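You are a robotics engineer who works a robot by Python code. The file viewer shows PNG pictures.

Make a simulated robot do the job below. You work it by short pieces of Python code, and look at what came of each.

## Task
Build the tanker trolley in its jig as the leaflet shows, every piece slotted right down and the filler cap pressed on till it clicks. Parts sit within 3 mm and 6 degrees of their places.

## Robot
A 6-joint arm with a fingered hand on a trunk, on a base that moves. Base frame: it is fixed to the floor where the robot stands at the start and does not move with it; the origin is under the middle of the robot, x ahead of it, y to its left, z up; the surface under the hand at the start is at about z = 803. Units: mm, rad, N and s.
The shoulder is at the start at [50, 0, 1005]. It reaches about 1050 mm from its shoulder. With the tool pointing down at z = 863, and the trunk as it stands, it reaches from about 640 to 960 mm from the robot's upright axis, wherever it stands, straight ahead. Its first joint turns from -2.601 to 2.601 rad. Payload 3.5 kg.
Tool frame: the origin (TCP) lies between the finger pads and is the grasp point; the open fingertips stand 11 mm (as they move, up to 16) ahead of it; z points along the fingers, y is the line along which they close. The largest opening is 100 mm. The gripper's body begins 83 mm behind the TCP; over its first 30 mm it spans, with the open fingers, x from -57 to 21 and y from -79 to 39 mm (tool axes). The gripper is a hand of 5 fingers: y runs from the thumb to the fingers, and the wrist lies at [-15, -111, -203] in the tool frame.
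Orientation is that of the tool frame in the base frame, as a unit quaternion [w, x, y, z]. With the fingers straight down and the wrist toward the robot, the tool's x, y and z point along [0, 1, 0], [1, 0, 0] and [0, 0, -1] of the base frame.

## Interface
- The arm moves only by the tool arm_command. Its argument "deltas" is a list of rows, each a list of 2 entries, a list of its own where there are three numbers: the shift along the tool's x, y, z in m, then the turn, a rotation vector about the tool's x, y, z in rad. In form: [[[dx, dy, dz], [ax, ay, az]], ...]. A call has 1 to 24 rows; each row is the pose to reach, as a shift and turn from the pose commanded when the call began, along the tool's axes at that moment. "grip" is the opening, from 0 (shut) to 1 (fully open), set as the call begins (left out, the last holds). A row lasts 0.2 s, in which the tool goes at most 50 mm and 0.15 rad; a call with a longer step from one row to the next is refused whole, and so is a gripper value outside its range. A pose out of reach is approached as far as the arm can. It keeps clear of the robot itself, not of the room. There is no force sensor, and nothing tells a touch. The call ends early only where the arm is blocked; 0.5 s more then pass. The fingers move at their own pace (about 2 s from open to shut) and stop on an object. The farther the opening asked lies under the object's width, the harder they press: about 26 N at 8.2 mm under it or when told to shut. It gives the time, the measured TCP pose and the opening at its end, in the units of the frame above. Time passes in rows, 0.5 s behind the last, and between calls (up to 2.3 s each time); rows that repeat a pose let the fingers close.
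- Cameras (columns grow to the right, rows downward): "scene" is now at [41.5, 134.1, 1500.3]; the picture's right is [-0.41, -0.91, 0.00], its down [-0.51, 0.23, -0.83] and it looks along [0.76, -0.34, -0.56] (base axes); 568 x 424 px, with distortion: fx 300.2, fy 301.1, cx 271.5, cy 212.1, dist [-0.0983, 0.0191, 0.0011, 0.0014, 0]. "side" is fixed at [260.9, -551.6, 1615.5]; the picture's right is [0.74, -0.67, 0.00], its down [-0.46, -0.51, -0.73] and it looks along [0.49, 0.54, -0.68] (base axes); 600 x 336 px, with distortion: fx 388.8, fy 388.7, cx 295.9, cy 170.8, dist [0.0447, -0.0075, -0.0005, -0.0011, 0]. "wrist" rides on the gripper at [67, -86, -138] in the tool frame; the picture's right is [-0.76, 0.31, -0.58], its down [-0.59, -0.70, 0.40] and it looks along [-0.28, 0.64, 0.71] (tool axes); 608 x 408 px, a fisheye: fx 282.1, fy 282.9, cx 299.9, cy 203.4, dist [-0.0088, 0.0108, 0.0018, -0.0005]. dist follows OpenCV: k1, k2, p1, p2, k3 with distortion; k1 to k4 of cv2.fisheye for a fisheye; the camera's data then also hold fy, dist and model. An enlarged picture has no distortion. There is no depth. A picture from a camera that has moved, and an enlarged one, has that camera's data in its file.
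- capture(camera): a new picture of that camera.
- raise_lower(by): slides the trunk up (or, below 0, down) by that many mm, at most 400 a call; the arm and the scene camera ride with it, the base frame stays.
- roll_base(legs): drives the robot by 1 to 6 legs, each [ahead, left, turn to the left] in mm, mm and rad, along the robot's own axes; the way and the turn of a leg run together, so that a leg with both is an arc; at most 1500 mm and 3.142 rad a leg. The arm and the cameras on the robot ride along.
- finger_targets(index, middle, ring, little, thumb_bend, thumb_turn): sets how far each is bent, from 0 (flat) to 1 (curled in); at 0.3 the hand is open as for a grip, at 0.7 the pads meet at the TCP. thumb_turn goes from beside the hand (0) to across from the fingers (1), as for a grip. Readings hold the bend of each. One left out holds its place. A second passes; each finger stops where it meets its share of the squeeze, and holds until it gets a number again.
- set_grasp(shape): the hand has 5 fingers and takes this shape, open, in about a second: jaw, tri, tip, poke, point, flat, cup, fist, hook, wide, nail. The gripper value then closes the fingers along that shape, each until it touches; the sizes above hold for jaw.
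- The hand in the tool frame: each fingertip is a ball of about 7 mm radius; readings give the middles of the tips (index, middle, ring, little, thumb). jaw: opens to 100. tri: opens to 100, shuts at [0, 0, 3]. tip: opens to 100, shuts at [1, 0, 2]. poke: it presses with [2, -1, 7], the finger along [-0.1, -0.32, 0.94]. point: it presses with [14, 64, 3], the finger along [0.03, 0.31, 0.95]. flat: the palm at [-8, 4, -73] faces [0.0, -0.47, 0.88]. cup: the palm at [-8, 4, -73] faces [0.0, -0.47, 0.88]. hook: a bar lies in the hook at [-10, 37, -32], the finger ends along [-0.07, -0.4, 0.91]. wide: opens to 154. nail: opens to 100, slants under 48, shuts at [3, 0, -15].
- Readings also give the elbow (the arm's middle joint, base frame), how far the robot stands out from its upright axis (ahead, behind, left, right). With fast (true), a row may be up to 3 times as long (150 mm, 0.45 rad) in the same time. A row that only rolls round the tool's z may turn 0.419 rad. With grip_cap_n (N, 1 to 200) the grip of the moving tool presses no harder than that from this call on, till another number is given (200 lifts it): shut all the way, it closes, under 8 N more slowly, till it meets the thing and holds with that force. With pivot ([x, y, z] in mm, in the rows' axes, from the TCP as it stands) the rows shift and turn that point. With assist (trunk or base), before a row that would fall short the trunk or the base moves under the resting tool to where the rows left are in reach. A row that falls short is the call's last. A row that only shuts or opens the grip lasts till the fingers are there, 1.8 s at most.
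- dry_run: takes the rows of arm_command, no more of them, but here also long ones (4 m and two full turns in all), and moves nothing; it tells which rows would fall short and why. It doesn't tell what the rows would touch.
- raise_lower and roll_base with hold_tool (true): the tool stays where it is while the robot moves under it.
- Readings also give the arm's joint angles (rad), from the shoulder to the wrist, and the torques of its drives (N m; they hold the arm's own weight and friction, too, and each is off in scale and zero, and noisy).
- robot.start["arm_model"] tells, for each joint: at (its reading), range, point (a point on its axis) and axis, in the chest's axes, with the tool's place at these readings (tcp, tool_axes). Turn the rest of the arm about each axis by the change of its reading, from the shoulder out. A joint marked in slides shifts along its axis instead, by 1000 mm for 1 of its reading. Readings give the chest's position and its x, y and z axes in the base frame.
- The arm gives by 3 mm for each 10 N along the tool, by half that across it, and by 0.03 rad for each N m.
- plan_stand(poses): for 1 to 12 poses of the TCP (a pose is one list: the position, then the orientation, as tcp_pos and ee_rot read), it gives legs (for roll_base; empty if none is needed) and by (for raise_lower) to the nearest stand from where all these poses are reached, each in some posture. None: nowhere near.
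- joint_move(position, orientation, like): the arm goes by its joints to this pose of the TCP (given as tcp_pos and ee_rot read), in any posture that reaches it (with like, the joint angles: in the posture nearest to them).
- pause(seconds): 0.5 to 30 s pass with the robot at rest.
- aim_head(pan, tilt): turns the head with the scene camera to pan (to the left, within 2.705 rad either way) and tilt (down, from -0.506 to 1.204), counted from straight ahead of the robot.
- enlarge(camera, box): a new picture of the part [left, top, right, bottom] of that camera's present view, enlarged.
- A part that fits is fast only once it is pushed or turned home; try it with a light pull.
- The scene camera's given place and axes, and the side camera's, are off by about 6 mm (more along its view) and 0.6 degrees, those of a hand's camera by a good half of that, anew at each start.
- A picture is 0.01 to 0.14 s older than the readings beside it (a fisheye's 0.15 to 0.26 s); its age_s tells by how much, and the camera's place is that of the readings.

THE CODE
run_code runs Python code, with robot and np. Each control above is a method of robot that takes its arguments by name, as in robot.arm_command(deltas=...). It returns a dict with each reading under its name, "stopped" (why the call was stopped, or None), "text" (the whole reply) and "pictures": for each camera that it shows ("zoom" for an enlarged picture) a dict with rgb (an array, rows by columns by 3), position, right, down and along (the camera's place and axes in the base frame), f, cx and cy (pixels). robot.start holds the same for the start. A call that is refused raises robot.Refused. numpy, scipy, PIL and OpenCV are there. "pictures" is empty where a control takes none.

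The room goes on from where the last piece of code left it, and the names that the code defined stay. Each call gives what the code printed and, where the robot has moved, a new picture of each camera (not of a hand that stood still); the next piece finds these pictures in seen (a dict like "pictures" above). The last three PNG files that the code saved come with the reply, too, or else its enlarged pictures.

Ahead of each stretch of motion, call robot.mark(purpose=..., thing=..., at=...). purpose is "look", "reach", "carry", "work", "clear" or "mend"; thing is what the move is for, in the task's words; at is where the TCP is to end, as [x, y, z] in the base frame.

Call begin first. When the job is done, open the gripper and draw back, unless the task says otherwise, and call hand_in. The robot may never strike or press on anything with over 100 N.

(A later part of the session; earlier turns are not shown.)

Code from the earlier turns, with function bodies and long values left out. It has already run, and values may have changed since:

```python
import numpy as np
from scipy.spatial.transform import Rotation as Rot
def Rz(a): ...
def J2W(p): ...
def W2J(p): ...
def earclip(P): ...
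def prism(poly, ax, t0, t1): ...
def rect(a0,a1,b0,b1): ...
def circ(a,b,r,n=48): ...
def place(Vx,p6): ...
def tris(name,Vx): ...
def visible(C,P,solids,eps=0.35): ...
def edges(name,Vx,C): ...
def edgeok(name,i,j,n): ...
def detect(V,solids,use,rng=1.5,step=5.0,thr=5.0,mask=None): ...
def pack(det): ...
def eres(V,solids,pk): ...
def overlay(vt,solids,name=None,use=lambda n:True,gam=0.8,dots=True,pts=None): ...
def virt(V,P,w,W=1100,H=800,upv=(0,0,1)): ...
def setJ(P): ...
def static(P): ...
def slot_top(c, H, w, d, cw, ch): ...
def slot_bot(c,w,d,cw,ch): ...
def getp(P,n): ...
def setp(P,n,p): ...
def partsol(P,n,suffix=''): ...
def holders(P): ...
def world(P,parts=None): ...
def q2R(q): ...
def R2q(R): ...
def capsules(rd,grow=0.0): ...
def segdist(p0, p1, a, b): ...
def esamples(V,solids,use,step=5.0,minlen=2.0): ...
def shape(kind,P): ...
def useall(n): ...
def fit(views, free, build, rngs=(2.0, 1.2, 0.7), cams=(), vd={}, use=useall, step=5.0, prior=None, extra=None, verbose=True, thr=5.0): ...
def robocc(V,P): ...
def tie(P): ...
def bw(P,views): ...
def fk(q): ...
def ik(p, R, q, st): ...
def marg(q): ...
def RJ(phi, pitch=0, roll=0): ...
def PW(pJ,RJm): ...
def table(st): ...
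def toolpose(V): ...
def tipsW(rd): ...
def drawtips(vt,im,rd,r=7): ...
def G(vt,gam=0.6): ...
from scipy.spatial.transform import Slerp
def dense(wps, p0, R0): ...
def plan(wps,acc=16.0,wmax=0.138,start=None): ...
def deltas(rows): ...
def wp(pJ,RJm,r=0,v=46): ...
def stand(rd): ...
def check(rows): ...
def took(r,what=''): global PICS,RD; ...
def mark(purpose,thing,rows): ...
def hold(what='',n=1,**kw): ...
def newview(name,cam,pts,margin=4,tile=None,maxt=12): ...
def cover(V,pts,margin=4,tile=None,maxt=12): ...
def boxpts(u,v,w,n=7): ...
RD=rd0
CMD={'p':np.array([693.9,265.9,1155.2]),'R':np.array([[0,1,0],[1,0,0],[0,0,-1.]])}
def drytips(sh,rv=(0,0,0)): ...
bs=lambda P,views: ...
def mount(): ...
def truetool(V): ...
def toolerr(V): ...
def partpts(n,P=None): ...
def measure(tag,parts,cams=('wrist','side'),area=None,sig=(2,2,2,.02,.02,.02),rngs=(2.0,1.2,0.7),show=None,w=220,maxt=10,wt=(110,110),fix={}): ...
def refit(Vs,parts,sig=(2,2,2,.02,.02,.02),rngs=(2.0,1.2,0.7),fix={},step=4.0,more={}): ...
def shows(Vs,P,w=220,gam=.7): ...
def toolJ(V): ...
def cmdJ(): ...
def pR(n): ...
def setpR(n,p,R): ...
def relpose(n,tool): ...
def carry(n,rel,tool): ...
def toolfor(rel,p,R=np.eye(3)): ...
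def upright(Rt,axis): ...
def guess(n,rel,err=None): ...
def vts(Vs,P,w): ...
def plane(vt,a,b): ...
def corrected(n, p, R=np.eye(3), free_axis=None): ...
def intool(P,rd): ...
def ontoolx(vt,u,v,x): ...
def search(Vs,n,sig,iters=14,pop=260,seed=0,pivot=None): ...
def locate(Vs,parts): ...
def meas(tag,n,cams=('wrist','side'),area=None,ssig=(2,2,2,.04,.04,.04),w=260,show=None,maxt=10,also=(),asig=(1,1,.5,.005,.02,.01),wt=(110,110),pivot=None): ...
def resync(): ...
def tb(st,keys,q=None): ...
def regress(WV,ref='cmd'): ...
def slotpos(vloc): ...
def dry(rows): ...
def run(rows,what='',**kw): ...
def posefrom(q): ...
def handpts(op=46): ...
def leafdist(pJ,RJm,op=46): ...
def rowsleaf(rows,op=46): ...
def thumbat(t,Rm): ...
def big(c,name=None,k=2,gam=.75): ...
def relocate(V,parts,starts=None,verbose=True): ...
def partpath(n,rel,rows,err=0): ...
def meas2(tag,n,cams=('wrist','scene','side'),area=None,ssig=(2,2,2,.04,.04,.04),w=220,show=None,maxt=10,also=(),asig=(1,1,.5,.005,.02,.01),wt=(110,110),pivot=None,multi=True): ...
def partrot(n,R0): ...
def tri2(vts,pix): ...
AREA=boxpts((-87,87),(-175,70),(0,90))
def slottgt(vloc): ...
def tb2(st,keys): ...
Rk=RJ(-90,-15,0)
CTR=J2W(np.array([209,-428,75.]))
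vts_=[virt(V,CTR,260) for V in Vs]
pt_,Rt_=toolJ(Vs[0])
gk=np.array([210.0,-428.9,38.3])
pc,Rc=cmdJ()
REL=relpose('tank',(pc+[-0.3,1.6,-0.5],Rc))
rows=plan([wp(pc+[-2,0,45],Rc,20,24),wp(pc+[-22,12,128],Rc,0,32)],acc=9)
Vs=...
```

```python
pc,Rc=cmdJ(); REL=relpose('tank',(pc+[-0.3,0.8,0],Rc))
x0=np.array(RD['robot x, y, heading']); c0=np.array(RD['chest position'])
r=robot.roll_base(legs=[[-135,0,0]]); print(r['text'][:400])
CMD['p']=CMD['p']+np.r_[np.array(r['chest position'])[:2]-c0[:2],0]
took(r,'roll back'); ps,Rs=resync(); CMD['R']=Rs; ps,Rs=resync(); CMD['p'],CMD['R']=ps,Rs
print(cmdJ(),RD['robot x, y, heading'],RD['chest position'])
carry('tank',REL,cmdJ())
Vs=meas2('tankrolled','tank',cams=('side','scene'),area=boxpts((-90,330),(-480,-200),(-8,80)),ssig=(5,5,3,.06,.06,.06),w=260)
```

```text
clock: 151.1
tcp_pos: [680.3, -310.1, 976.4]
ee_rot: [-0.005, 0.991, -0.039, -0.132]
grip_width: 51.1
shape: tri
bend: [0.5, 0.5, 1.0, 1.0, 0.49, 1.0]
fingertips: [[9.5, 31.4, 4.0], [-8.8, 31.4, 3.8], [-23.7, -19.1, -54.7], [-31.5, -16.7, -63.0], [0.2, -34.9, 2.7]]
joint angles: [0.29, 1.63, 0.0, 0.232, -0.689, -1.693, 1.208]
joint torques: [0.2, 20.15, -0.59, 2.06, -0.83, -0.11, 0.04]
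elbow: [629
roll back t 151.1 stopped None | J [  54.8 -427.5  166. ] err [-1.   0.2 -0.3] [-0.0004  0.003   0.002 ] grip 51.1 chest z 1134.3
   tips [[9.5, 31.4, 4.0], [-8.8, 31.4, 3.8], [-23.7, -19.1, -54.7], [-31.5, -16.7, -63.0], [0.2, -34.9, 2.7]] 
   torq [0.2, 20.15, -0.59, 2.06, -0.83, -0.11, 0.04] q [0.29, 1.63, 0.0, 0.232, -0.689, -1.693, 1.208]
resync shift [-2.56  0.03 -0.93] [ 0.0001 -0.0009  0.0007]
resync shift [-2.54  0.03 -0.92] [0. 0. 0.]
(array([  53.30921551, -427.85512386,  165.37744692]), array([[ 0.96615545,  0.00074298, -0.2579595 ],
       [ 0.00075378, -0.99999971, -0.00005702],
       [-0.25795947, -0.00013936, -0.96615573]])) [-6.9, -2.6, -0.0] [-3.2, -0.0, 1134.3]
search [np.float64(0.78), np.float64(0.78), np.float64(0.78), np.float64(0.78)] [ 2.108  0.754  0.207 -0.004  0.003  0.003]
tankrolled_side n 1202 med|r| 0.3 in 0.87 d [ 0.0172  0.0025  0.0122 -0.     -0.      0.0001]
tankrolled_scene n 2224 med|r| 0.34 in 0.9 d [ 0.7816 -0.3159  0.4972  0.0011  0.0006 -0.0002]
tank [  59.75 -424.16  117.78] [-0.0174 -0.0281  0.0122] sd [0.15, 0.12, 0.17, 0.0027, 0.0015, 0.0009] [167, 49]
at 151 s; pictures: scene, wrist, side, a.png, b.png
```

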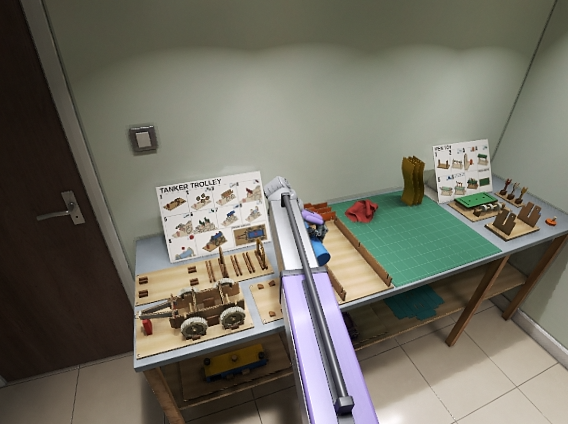

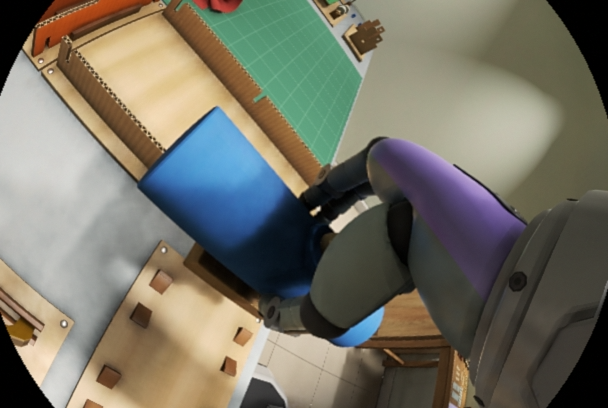

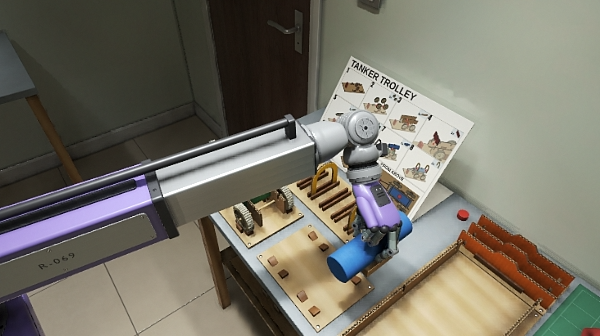

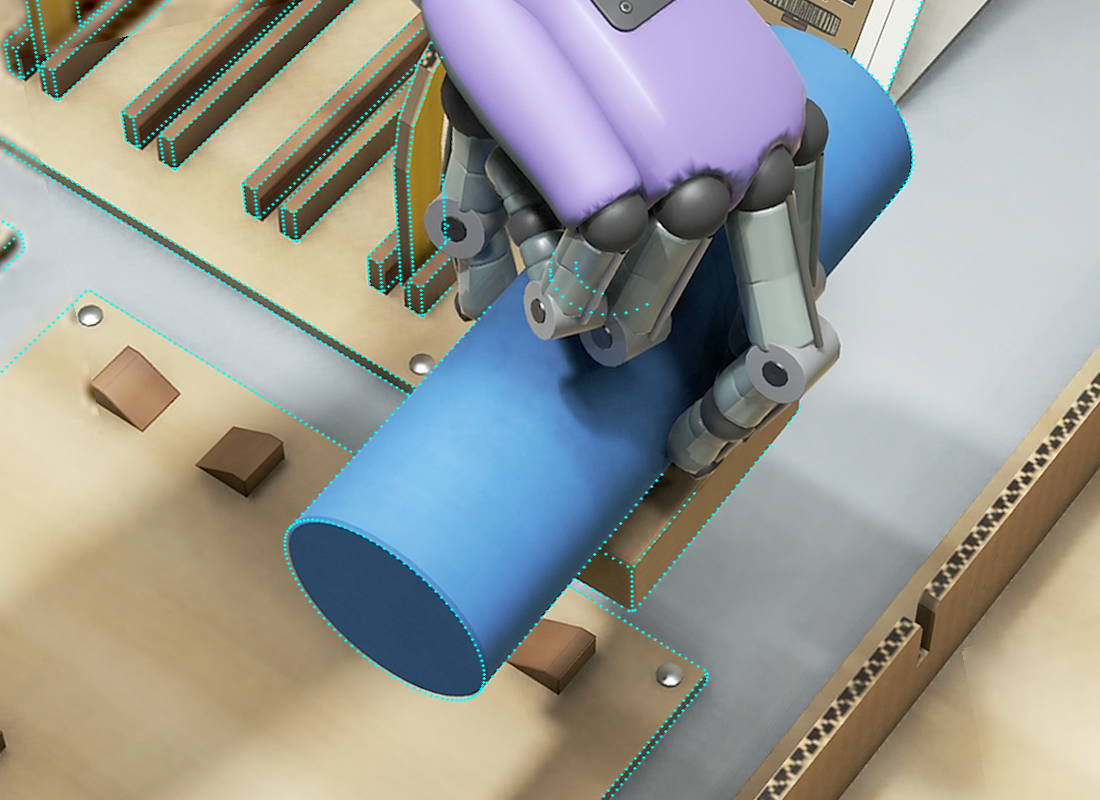

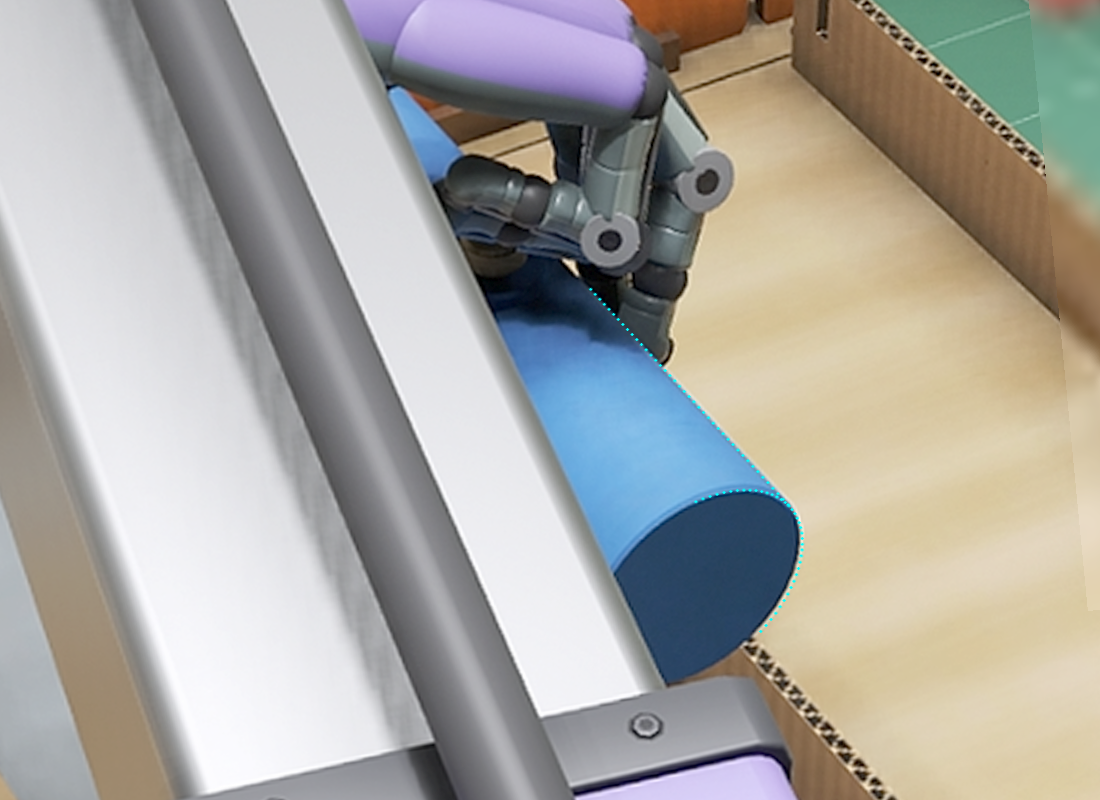

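```python
pc,Rc=cmdJ(); REL=relpose('tank',(pc+[1,0.5,0],Rc))
RT90=Rz(np.pi/2); tgt=np.array([0.3,-59.0,116.0]); Rt=RT90@REL[1].T; pt=tgt-Rt@REL[0]; print(pt,Rt.round(3))
Rm=Slerp([0,1],Rot.from_matrix([Rc,Rt]))
wps=[wp((30,-250,178),Rm(0.52).as_matrix(),80,42),wp(pt+[0,-20,12],Rm(0.97).as_matrix(),15,36),wp(pt,Rt,0,14)]
rows=plan(wps,acc=9); rows+=[rows[-1]]*2
print(len(rows),check(rows),dry(rows)); partpath('tank',REL,rows)
r=run(rows,'carry tank')
carry('tank',REL,cmdJ())
Vs=meas2('tankhov','tank',area=AREA,ssig=(3,3,3,.05,.05,.05),also=('sad1','sad2','rail1','rail2'),w=240,show=J2W(np.array([0,-59,115.]))); print(partrot('tank',RT90))
```

```text
[  4.26842743 -63.14312026 163.67220442] [[ 0.006  1.    -0.02 ]
 [ 0.958 -0.012 -0.285]
 [-0.285 -0.017 -0.958]]
rows 19 joint margins [2.287 0.74  0.047 2.169 0.316 1.795]
19 0.04669848102496641 every row is in reach
[  53. -425.  166.] [ -35. -454.  116.] [ 103. -389.  199.]
[  52. -416.  166.] [ -37. -447.  117.] [ 102. -379.  200.]
[  50. -402.  167.] [ -41. -438.  118.] [ 102. -362.  201.]
[  47. -382.  169.] [ -45. -425.  120.] [ 101. -339.  202.]
[  44. -356.  170.] [ -49. -409.  121.] [  98. -309.  204.]
[  40. -327.  173.] [ -52. -389.  124.] [  95. -275.  206.]
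[  36. -297.  174.] [ -54. -367.  126.] [  90. -242.  208.]
[  32. -268.  176.] [ -54. -345.  127.] [  85. -211.  209.]
[  28. -237.  177.] [ -53. -320.  128.] [  78. -179.  210.]
[  23. -204.  177.] [ -51. -291.  129.] [  70. -146.  210.]
[  18. -172.  177.] [ -47. -262.  129.] [  61. -114.  210.]
[  13. -140.  176.] [ -43. -230.  128.] [ 51. -84. 210.]
[   9. -112.  176.] [ -38. -202.  128.] [ 43. -58. 209.]
[  6. -93. 176.] [ -33. -182.  128.] [ 36. -42. 209.]
[  4. -78. 172.] [ -32. -166.  124.] [ 33. -28. 205.]
[  4. -67. 166.] [ -31. -154.  118.] [ 32. -18. 199.]
[  4. -63. 164.] [ -31. -150.  116.] [ 31. -14. 197.]
[  4. -63. 164.] [ -31. -150.  116.] [ 31. -14. 197.]
[  4. -63. 164.] [ -31. -150.  116.] [ 31. -14. 197.]
carry tank t 156.0 stopped None | J [  3.9 -63.5 163.6] err [-0.4 -0.4 -0.1] [ 0.0012  0.0032 -0.0021] grip 50.5 chest z 1135.2
   tips [[7.7, 31.9, 4.4], [-8.8, 31.4, 3.8], [-23.1, -18.6, -54.5], [-31.5, -16.7, -63.0], [0.2, -34.9, 2.7]] 
   torq [0.44, 15.83, -0.56, 2.62, -0.47, 0.72, 0.12] q [-0.211, 1.651, 0.0, 0.045, -0.452, -1.127, 0.293]
search [np.float64(0.709), np.float64(0.709), np.float64(0.708), np.float64(0.708)] [ 1.612 -0.006  0.342  0.03  -0.017 -0.005]
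tankhov_wrist n 2127 med|r| 0.61 in 0.75 d [ 0.302   0.6935  0.2739  0.      0.0015 -0.0014]
tankhov_scene n 1284 med|r| 0.33 in 0.91 d [ 0.208   0.433   0.7712  0.0005  0.0001 -0.0001]
tankhov_side n 2663 med|r| 0.57 in 0.82 d [ 0.0349 -0.0142 -0.0207 -0.     -0.      0.    ]
tank [  2.74 -57.36 117.74] [ 0.0088 -0.0417  1.5655] sd [0.09, 0.1, 0.14, 0.0018, 0.0022, 0.001] [147, 44, 204]
sad1 [  0.   -17.43  45.54] [0.     0.0037 0.0025] sd [0.11, 0.08, 0.16, 0.002, 0.0027, 0.0025] [89, 0, 73]
sad2 [   0.52 -100.77   45.69] [ 0.0006  0.0027 -0.0098] sd [0.09, 0.1, 0.11, 0.0024, 0.0022, 0.003] [78, 0, 98]
rail1 [35.39 -0.08 23.88] [-0.0032  0.0094  0.0017] sd [0.17, 0.12, 0.28, 0.0019, 0.0023, 0.0012] [47, 50, 131]
rail2 [-35.9    0.4   23.98] [-0.0004 -0.      0.0015] sd [0.06, 0.07, 0.14, 0.0012, 0.0012, 0.0004] [213, 64, 208]
true tool [  4.7  -63.24 163.85] minus cmd [ 0.43 -0.1   0.18] [ 0.0005  0.0009 -0.0033]
[ 0.0322 -0.021  -0.0051]
at 156 s; pictures: scene, wrist, side, a.png, b.png, c.png
```

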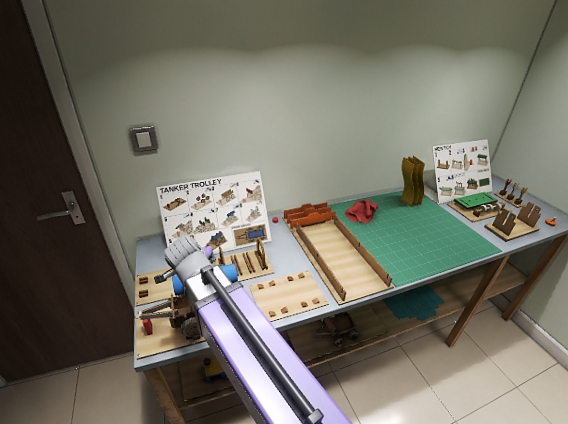

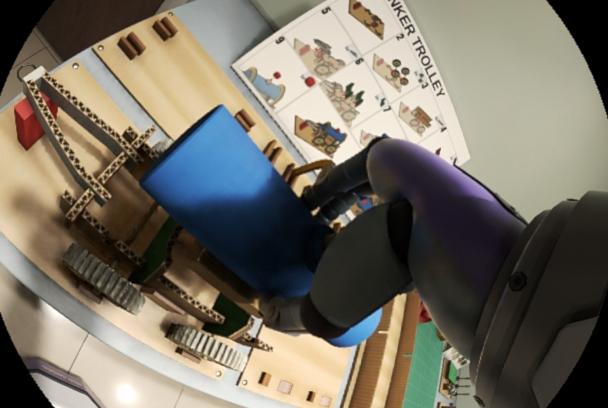

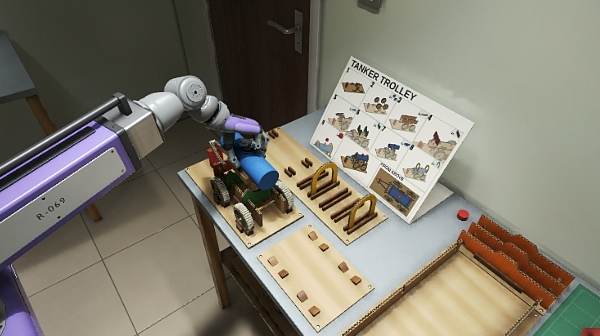

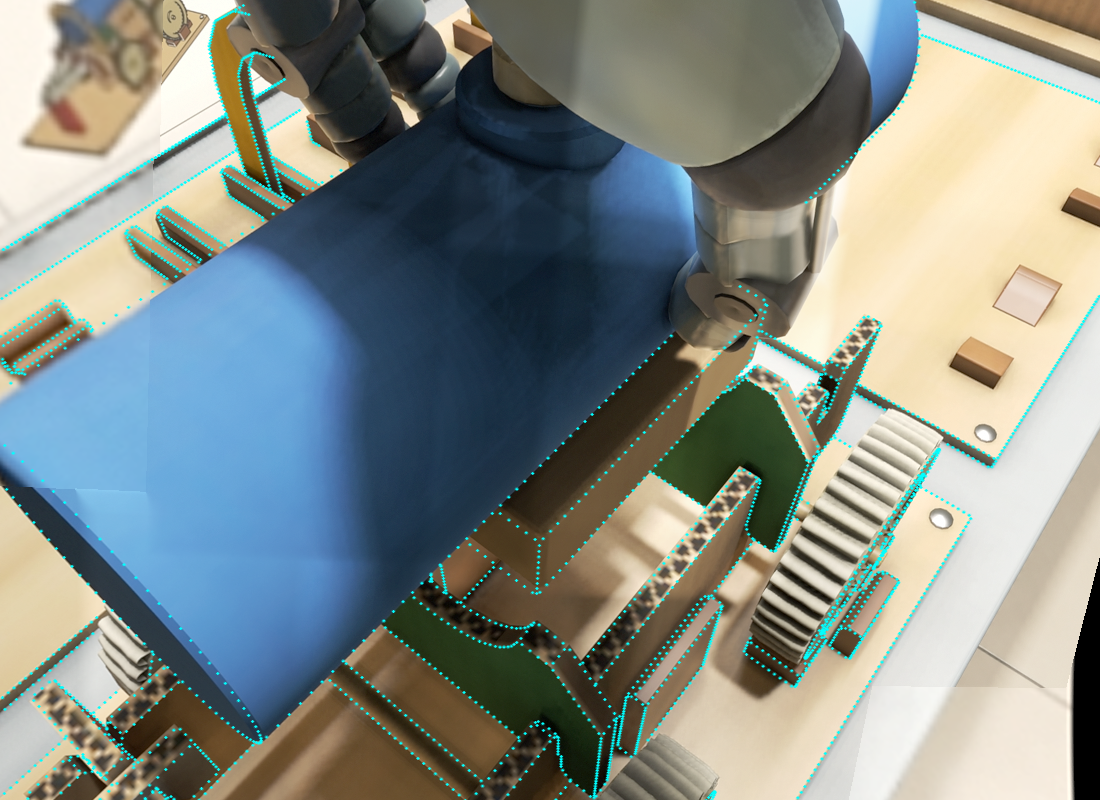

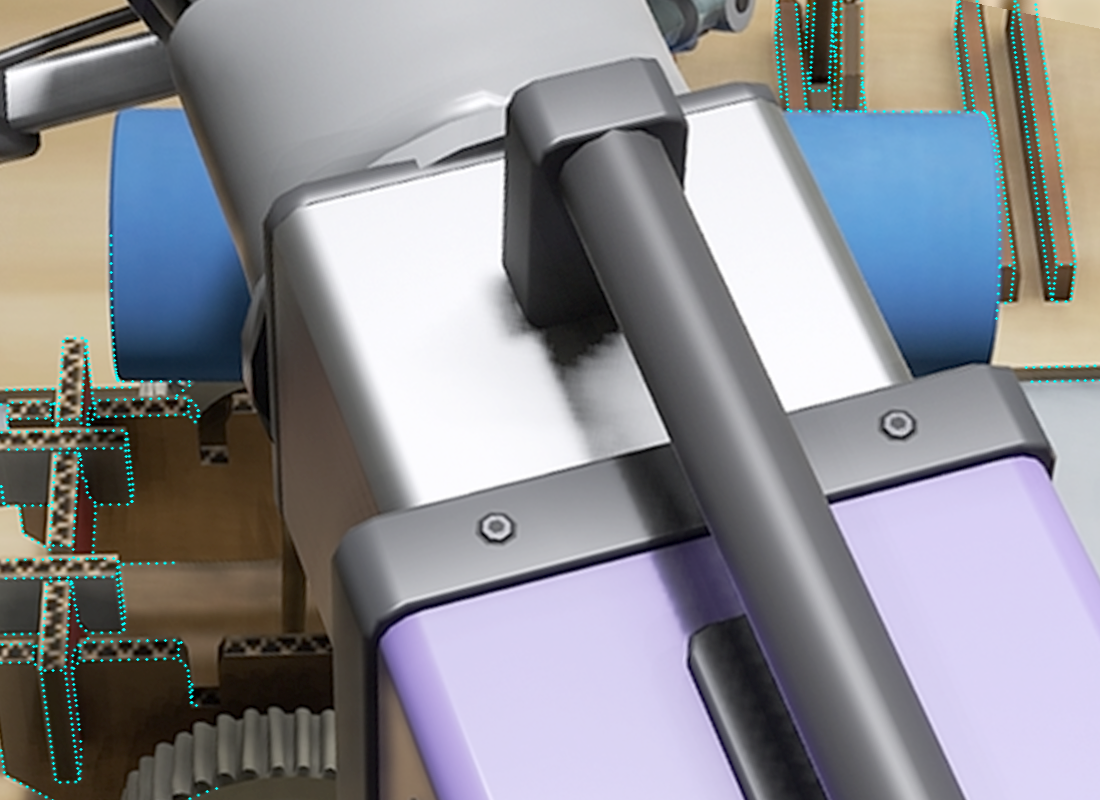

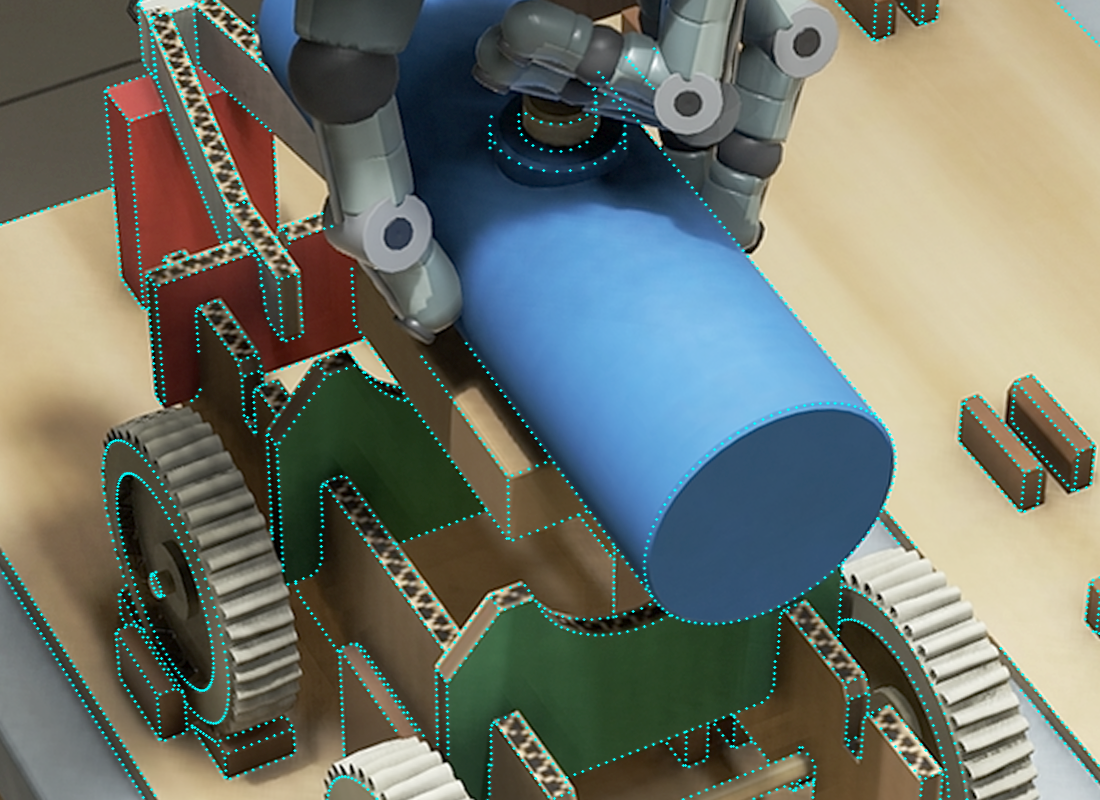

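```python
vc=(pR('sad1')[0][1]+pR('sad2')[0][1])/2; print(vc)
p1,R1=corrected('tank',(0.1,vc,109.5),RT90)
REL=relpose('tank',cmdJ())
rows=plan([wp(p1,R1,0,5)],acc=5); rows+=[rows[-1]]*2
print(len(rows),check(rows)); r=run(rows,'tank level')
carry('tank',REL,cmdJ())
Vs=meas2('tankin','tank',area=AREA,ssig=(1.5,1.5,1.5,.02,.02,.02),also=('sad1','sad2','rail1','rail2'),w=200,show=J2W(np.array([0,-59,110.])),multi=False); print(partrot('tank',RT90))
```

```text
-59.09650587825507
rows 6 joint margins [2.338 0.766 0.048 2.383 0.868 2.702]
6 0.0480827705855147
tank level t 157.5 stopped None | J [  1.8 -63.3 156.8] err [-0.8  0.1  1.2] [-0.0012 -0.0035  0.001 ] grip 50.7 chest z 1135.1
   tips [[7.7, 31.9, 4.4], [-8.8, 31.4, 3.8], [-23.1, -18.6, -54.5], [-31.5, -16.7, -63.0], [0.2, -34.9, 2.7]] 
   torq [0.33, 15.95, -0.59, 2.17, -0.36, 0.6, 0.07] q [-0.22, 1.635, 0.0, 0.047, -0.475, -1.136, 0.286]
search [np.float64(0.699), np.float64(0.699), np.float64(0.699), np.float64(0.698)] [ 0.616 -0.825 -0.773  0.001 -0.004  0.002]
tankin_wrist n 2151 med|r| 0.6 in 0.77 d [ 0.1964  0.3871  1.5811 -0.001   0.0004 -0.0018]
tankin_scene n 1246 med|r| 0.33 in 0.92 d [ 0.1201  0.5972  0.4257  0.0002 -0.     -0.    ]
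tankin_side n 2598 med|r| 0.54 in 0.83 d [ 0.047  -0.0367 -0.0308  0.     -0.     -0.    ]
tank [  0.83 -59.93 108.38] [-0.0063  0.0074  1.5659] sd [0.07, 0.08, 0.11, 0.0015, 0.0019, 0.0008] [149, 47, 221]
sad1 [  0.03 -17.43  45.39] [0.0013 0.0041 0.001 ] sd [0.11, 0.09, 0.17, 0.0022, 0.0029, 0.0029] [85, 0, 57]
sad2 [   0.49 -100.81   45.64] [ 0.0009  0.0026 -0.0104] sd [0.09, 0.11, 0.12, 0.0026, 0.0024, 0.0032] [67, 0, 94]
rail1 [35.54 -0.11 23.69] [-0.0045  0.0094  0.0009] sd [0.17, 0.12, 0.29, 0.002, 0.0023, 0.0012] [51, 36, 118]
rail2 [-35.89   0.4   23.94] [-0.0012 -0.0002  0.0012] sd [0.07, 0.08, 0.14, 0.0012, 0.0012, 0.0004] [213, 53, 203]
true tool [  3.22 -64.16 155.26] minus cmd [ 0.6  -0.76 -0.3 ] [-0.0002 -0.0045  0.    ]
[-0.0088  0.0007 -0.0049]
at 158 s; pictures: scene, wrist, side, a.png, b.png, c.png
```

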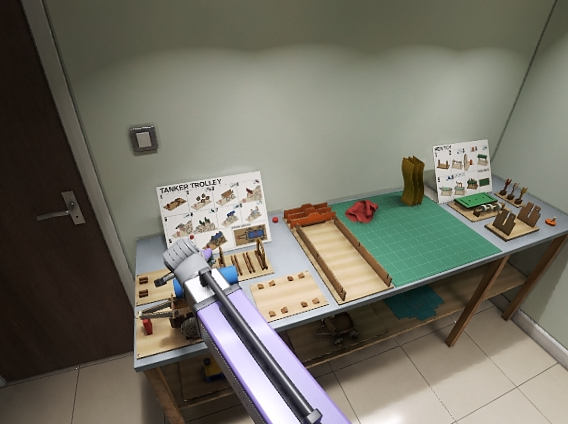

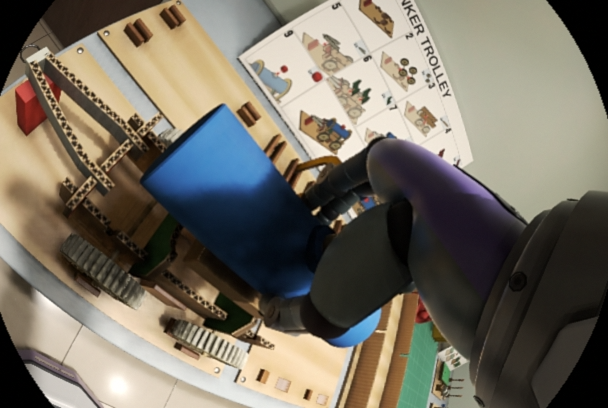

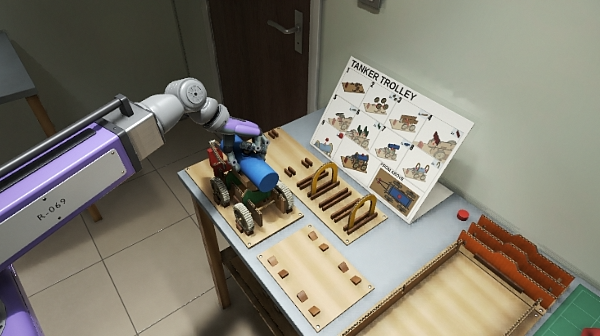

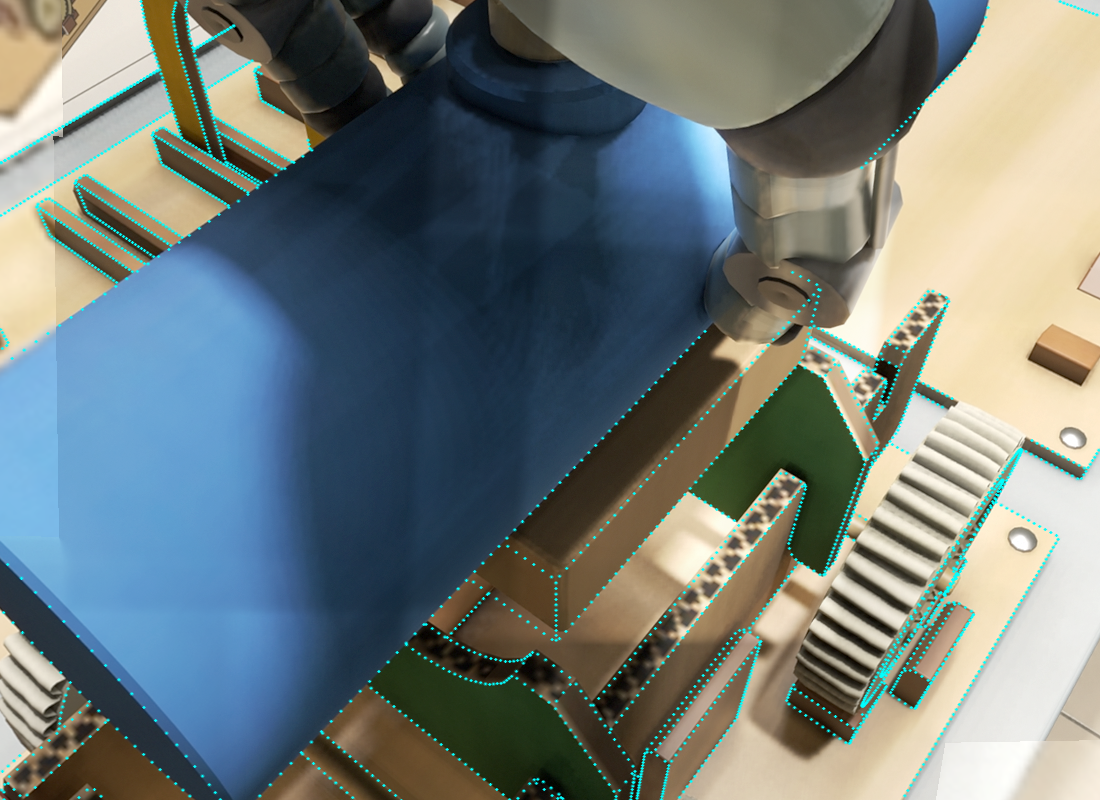

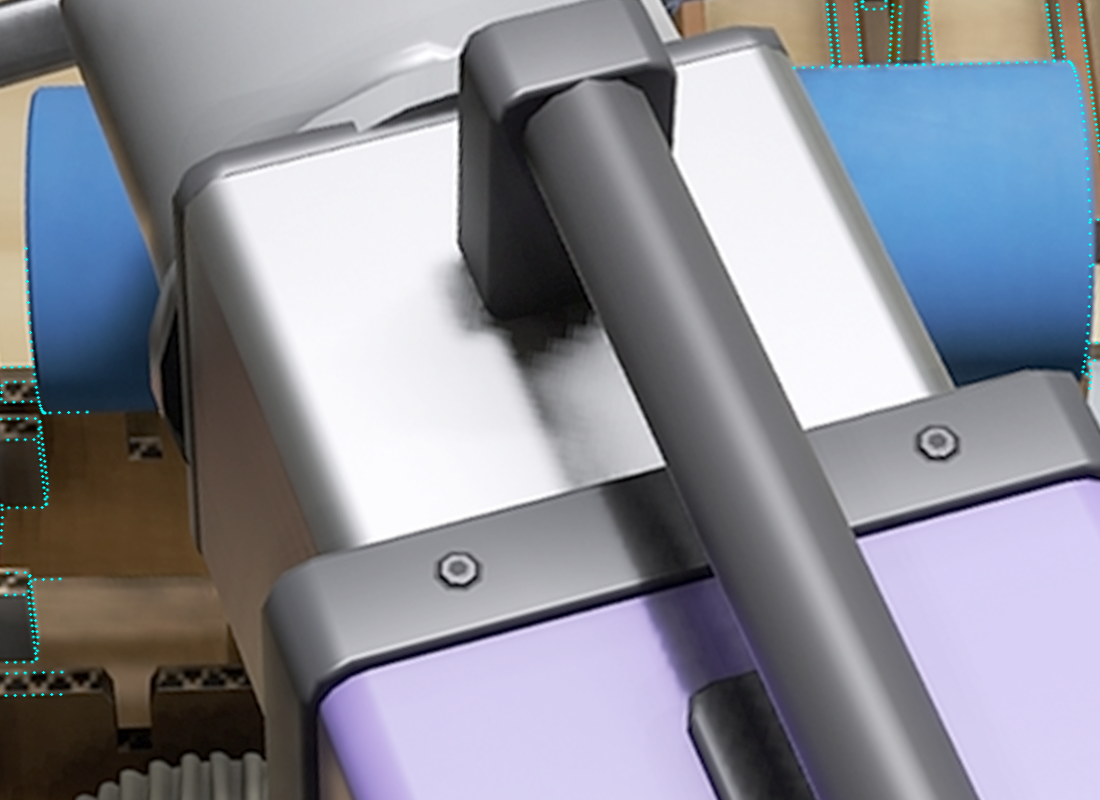

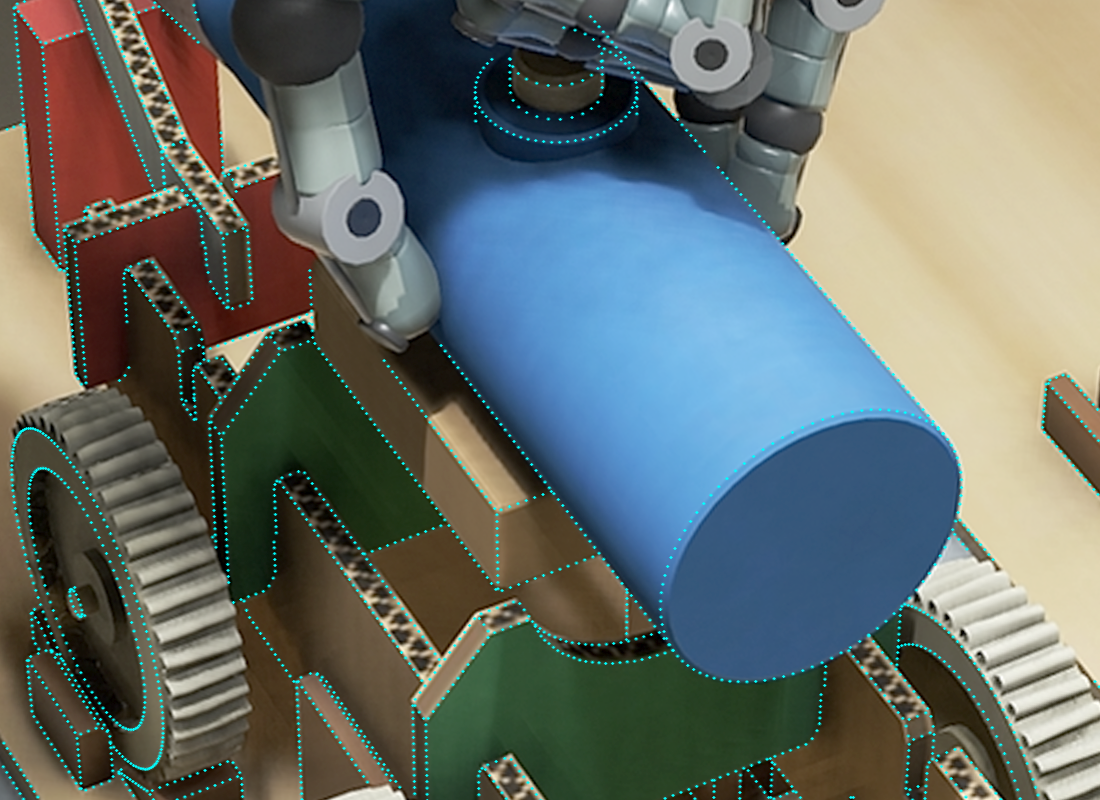

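```python
Rn=Rot.from_rotvec([-0.003,0,0]).as_matrix()@RT90
p1,R1=corrected('tank',(0.1,vc,107.6),Rn); p2=p1-[0,0,107.6-80]
REL=relpose('tank',cmdJ())
rows=plan([wp(p1,R1,0,3),wp(p1-[0,0,6],R1,0,4),wp(p2,R1,0,7)],acc=4); rows+=[rows[-1]]*2
print(len(rows),check(rows),[W2J(p).round(1).tolist() for p,R in rows]); r=run(rows,'tank lower')
carry('tank',REL,cmdJ())
Vs=meas2('tankin2','tank',area=AREA,ssig=(1.5,1.5,1.5,.02,.02,.02),also=('sad1','sad2','rail1','rail2'),w=200,show=J2W(np.array([0,-59,100.])),multi=False); print(partrot('tank',RT90))
```

```text
rows 9 joint margins [2.339 0.779 0.049 2.379 0.872 2.685]
9 0.048725838038087596 [[2.1, -63.0, 155.0], [1.9, -62.8, 151.6], [1.9, -62.8, 147.6], [1.9, -62.8, 141.3], [1.9, -62.8, 134.5], [1.9, -62.8, 129.0], [1.9, -62.8, 127.2], [1.9, -62.8, 127.2], [1.9, -62.8, 127.2]]
tank lower t 159.4 stopped None | J [  1.6 -63.4 127.3] err [-0.3 -0.6  0.1] [-0.007  -0.0029 -0.004 ] grip 51.5 chest z 1135.1
   tips [[8.7, 31.9, 4.8], [-8.8, 31.4, 3.8], [-23.1, -18.6, -54.5], [-31.5, -16.7, -63.0], [0.2, -34.9, 2.7]] 
   torq [0.31, 16.55, -0.5, 0.48, -0.39, 0.57, 0.06] q [-0.222, 1.581, 0.0, 0.045, -0.489, -1.087, 0.316]
search [np.float64(0.705), np.float64(0.705), np.float64(0.705), np.float64(0.704)] [ 0.464 -0.053  0.37  -0.007  0.006  0.009]
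tankin2_wrist n 2142 med|r| 0.55 in 0.77 d [ 0.8577  0.914   2.8408  0.0006  0.     -0.0009]
tankin2_scene n 1248 med|r| 0.34 in 0.93 d [0.176  0.3374 0.4805 0.0005 0.0001 0.0001]
tankin2_side n 2493 med|r| 0.55 in 0.81 d [ 0.0418 -0.0218 -0.0193  0.     -0.      0.    ]
tank [ -0.03 -60.01  80.02] [-0.0053  0.0206  1.5763] sd [0.08, 0.11, 0.11, 0.0017, 0.002, 0.0009] [148, 48, 195]
sad1 [ -0.03 -17.37  45.25] [0.0019 0.0057 0.0023] sd [0.14, 0.15, 0.21, 0.0023, 0.0034, 0.004] [59, 0, 48]
sad2 [   0.65 -100.94   46.11] [ 0.0086 -0.0019 -0.0069] sd [0.1, 0.24, 0.17, 0.0034, 0.003, 0.0057] [57, 0, 65]
rail1 [35.61 -0.04 23.66] [-0.0039  0.0095  0.0006] sd [0.18, 0.11, 0.3, 0.002, 0.0024, 0.0013] [46, 37, 103]
rail2 [-35.94   0.41  24.05] [-0.0016  0.0019  0.0012] sd [0.06, 0.07, 0.13, 0.0011, 0.0012, 0.0004] [238, 53, 208]
true tool [  2.66 -63.25 127.  ] minus cmd [ 0.78 -0.42 -0.16] [-0.006  -0.0039 -0.0049]
[-0.0165  0.0097  0.0056]
at 159 s; pictures: scene, wrist, side, a.png, b.png, c.png
```

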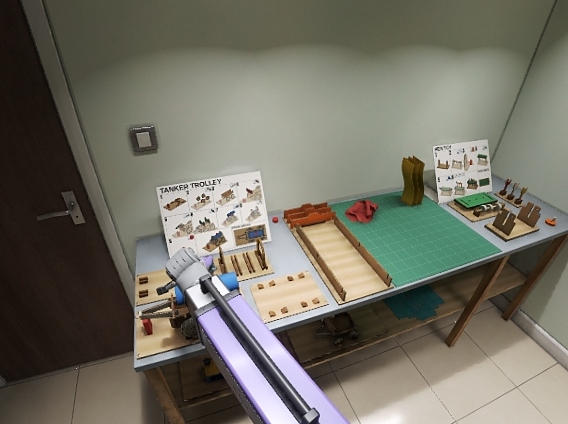

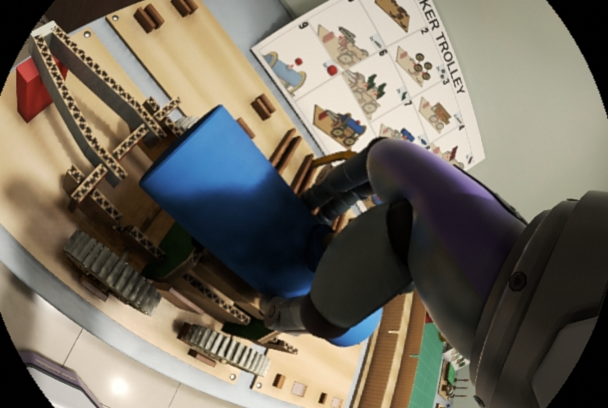

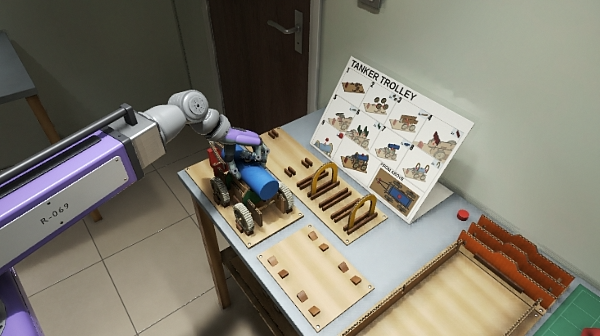

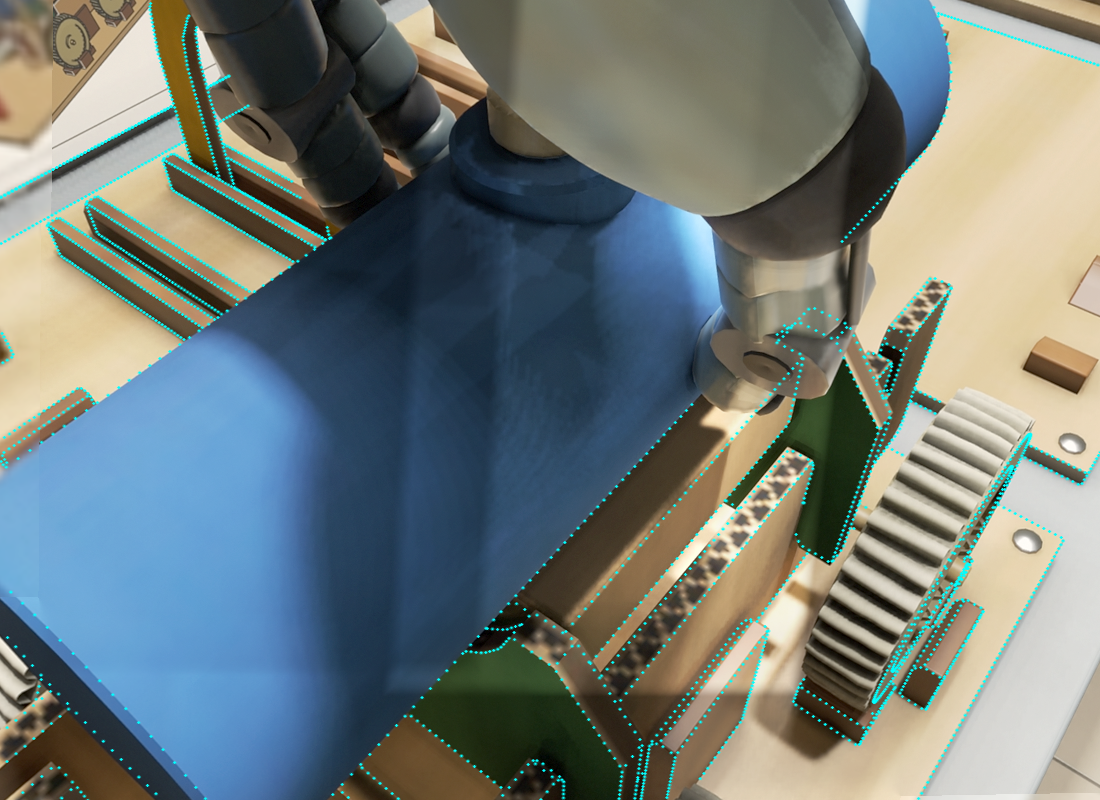

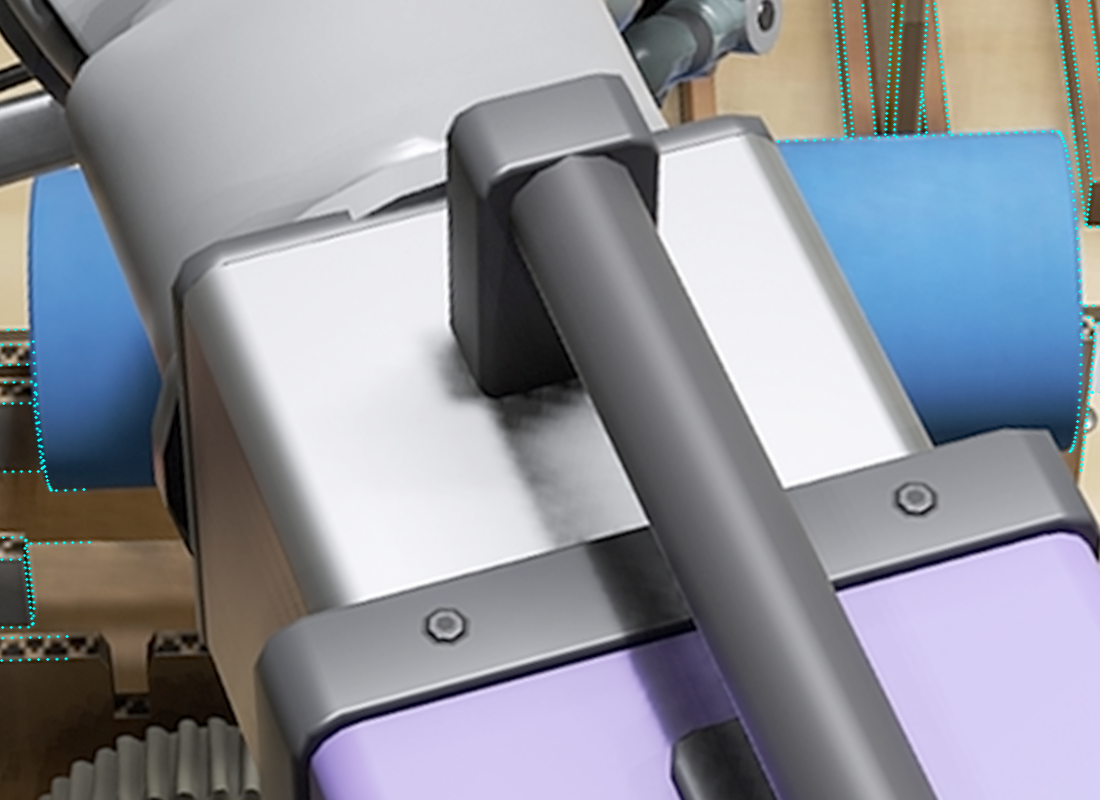

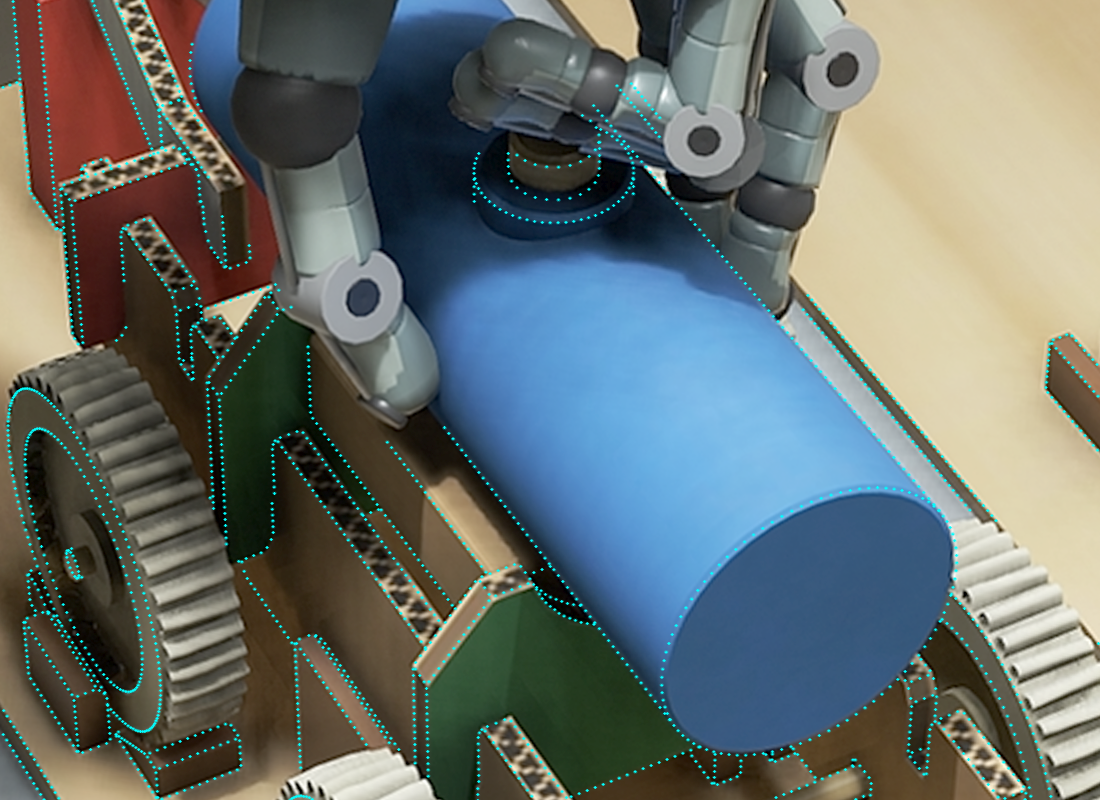

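```python
p1,R1=corrected('tank',(0.0,-59.3,77.5),RT90); p2=p1-[0,0,77.5-69.0]
REL=relpose('tank',cmdJ())
rows=plan([wp(p1,R1,0,3),wp(p2,R1,0,4)],acc=4); rows+=[rows[-1]]*2
print(len(rows),check(rows)); r=run(rows,'tank seat')
carry('tank',REL,cmdJ())
Vs=meas2('tankseat','tank',area=AREA,ssig=(1.5,1.5,1.5,.02,.02,.02),also=('sad1','sad2','rail1','rail2'),w=200,show=J2W(np.array([0,-59,100.])),multi=False); print(partrot('tank',RT90))
```

```text
rows 7 joint margins [2.34  0.833 0.046 2.381 0.924 2.664]
7 0.04582719759318291
tank seat t 160.9 stopped None | J [  1.5 -63.2 117.9] err [ 0.1 -0.3  1.7] [-0.0032 -0.0007  0.0025] grip 51.6 chest z 1135.2
   tips [[8.6, 32.5, 3.5], [-8.8, 31.4, 3.8], [-23.1, -18.6, -54.5], [-31.5, -16.7, -63.0], [-0.6, -34.6, 3.1]] 
   torq [0.22, 13.26, -0.68, 0.24, 0.02, 0.14, 0.08] q [-0.215, 1.562, 0.0, 0.042, -0.475, -1.056, 0.326]
search [np.float64(0.657), np.float64(0.656), np.float64(0.656), np.float64(0.655)] [ 0.323  0.222  1.356  0.    -0.014  0.003]
tankseat_wrist n 2109 med|r| 0.56 in 0.78 d [-0.7988  0.4561  1.3225  0.0007  0.0021 -0.0018]
tankseat_scene n 1259 med|r| 0.35 in 0.92 d [0.2306 0.0979 0.504  0.0007 0.0002 0.0001]
tankseat_side n 2382 med|r| 0.48 in 0.85 d [ 0.0295 -0.033  -0.0223  0.     -0.     -0.    ]
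tank [  0.11 -58.98  70.74] [-0.003  -0.0025  1.5751] sd [0.09, 0.08, 0.11, 0.0016, 0.002, 0.0008] [138, 42, 167]
sad1 [ -0.25 -17.49  45.19] [0.0013 0.0073 0.0036] sd [0.13, 0.16, 0.19, 0.0024, 0.0035, 0.0043] [47, 0, 48]
sad2 [   0.32 -101.1    45.74] [ 0.0057  0.0013 -0.0079] sd [0.08, 0.22, 0.14, 0.0029, 0.0025, 0.0049] [59, 0, 68]
rail1 [35.59  0.05 23.69] [-0.0026  0.0068  0.0007] sd [0.19, 0.11, 0.3, 0.0021, 0.0027, 0.0013] [43, 30, 96]
rail2 [-36.2    0.38  24.5 ] [-0.0002  0.0102  0.002 ] sd [0.06, 0.06, 0.12, 0.0011, 0.0012, 0.0004] [249, 61, 206]
true tool [  1.97 -63.57 117.34] minus cmd [ 0.54 -0.67  1.24] [-0.     -0.0019  0.0006]
[-0.0003 -0.0034  0.0043]
at 161 s; pictures: scene, wrist, side, a.png, b.png, c.png
```

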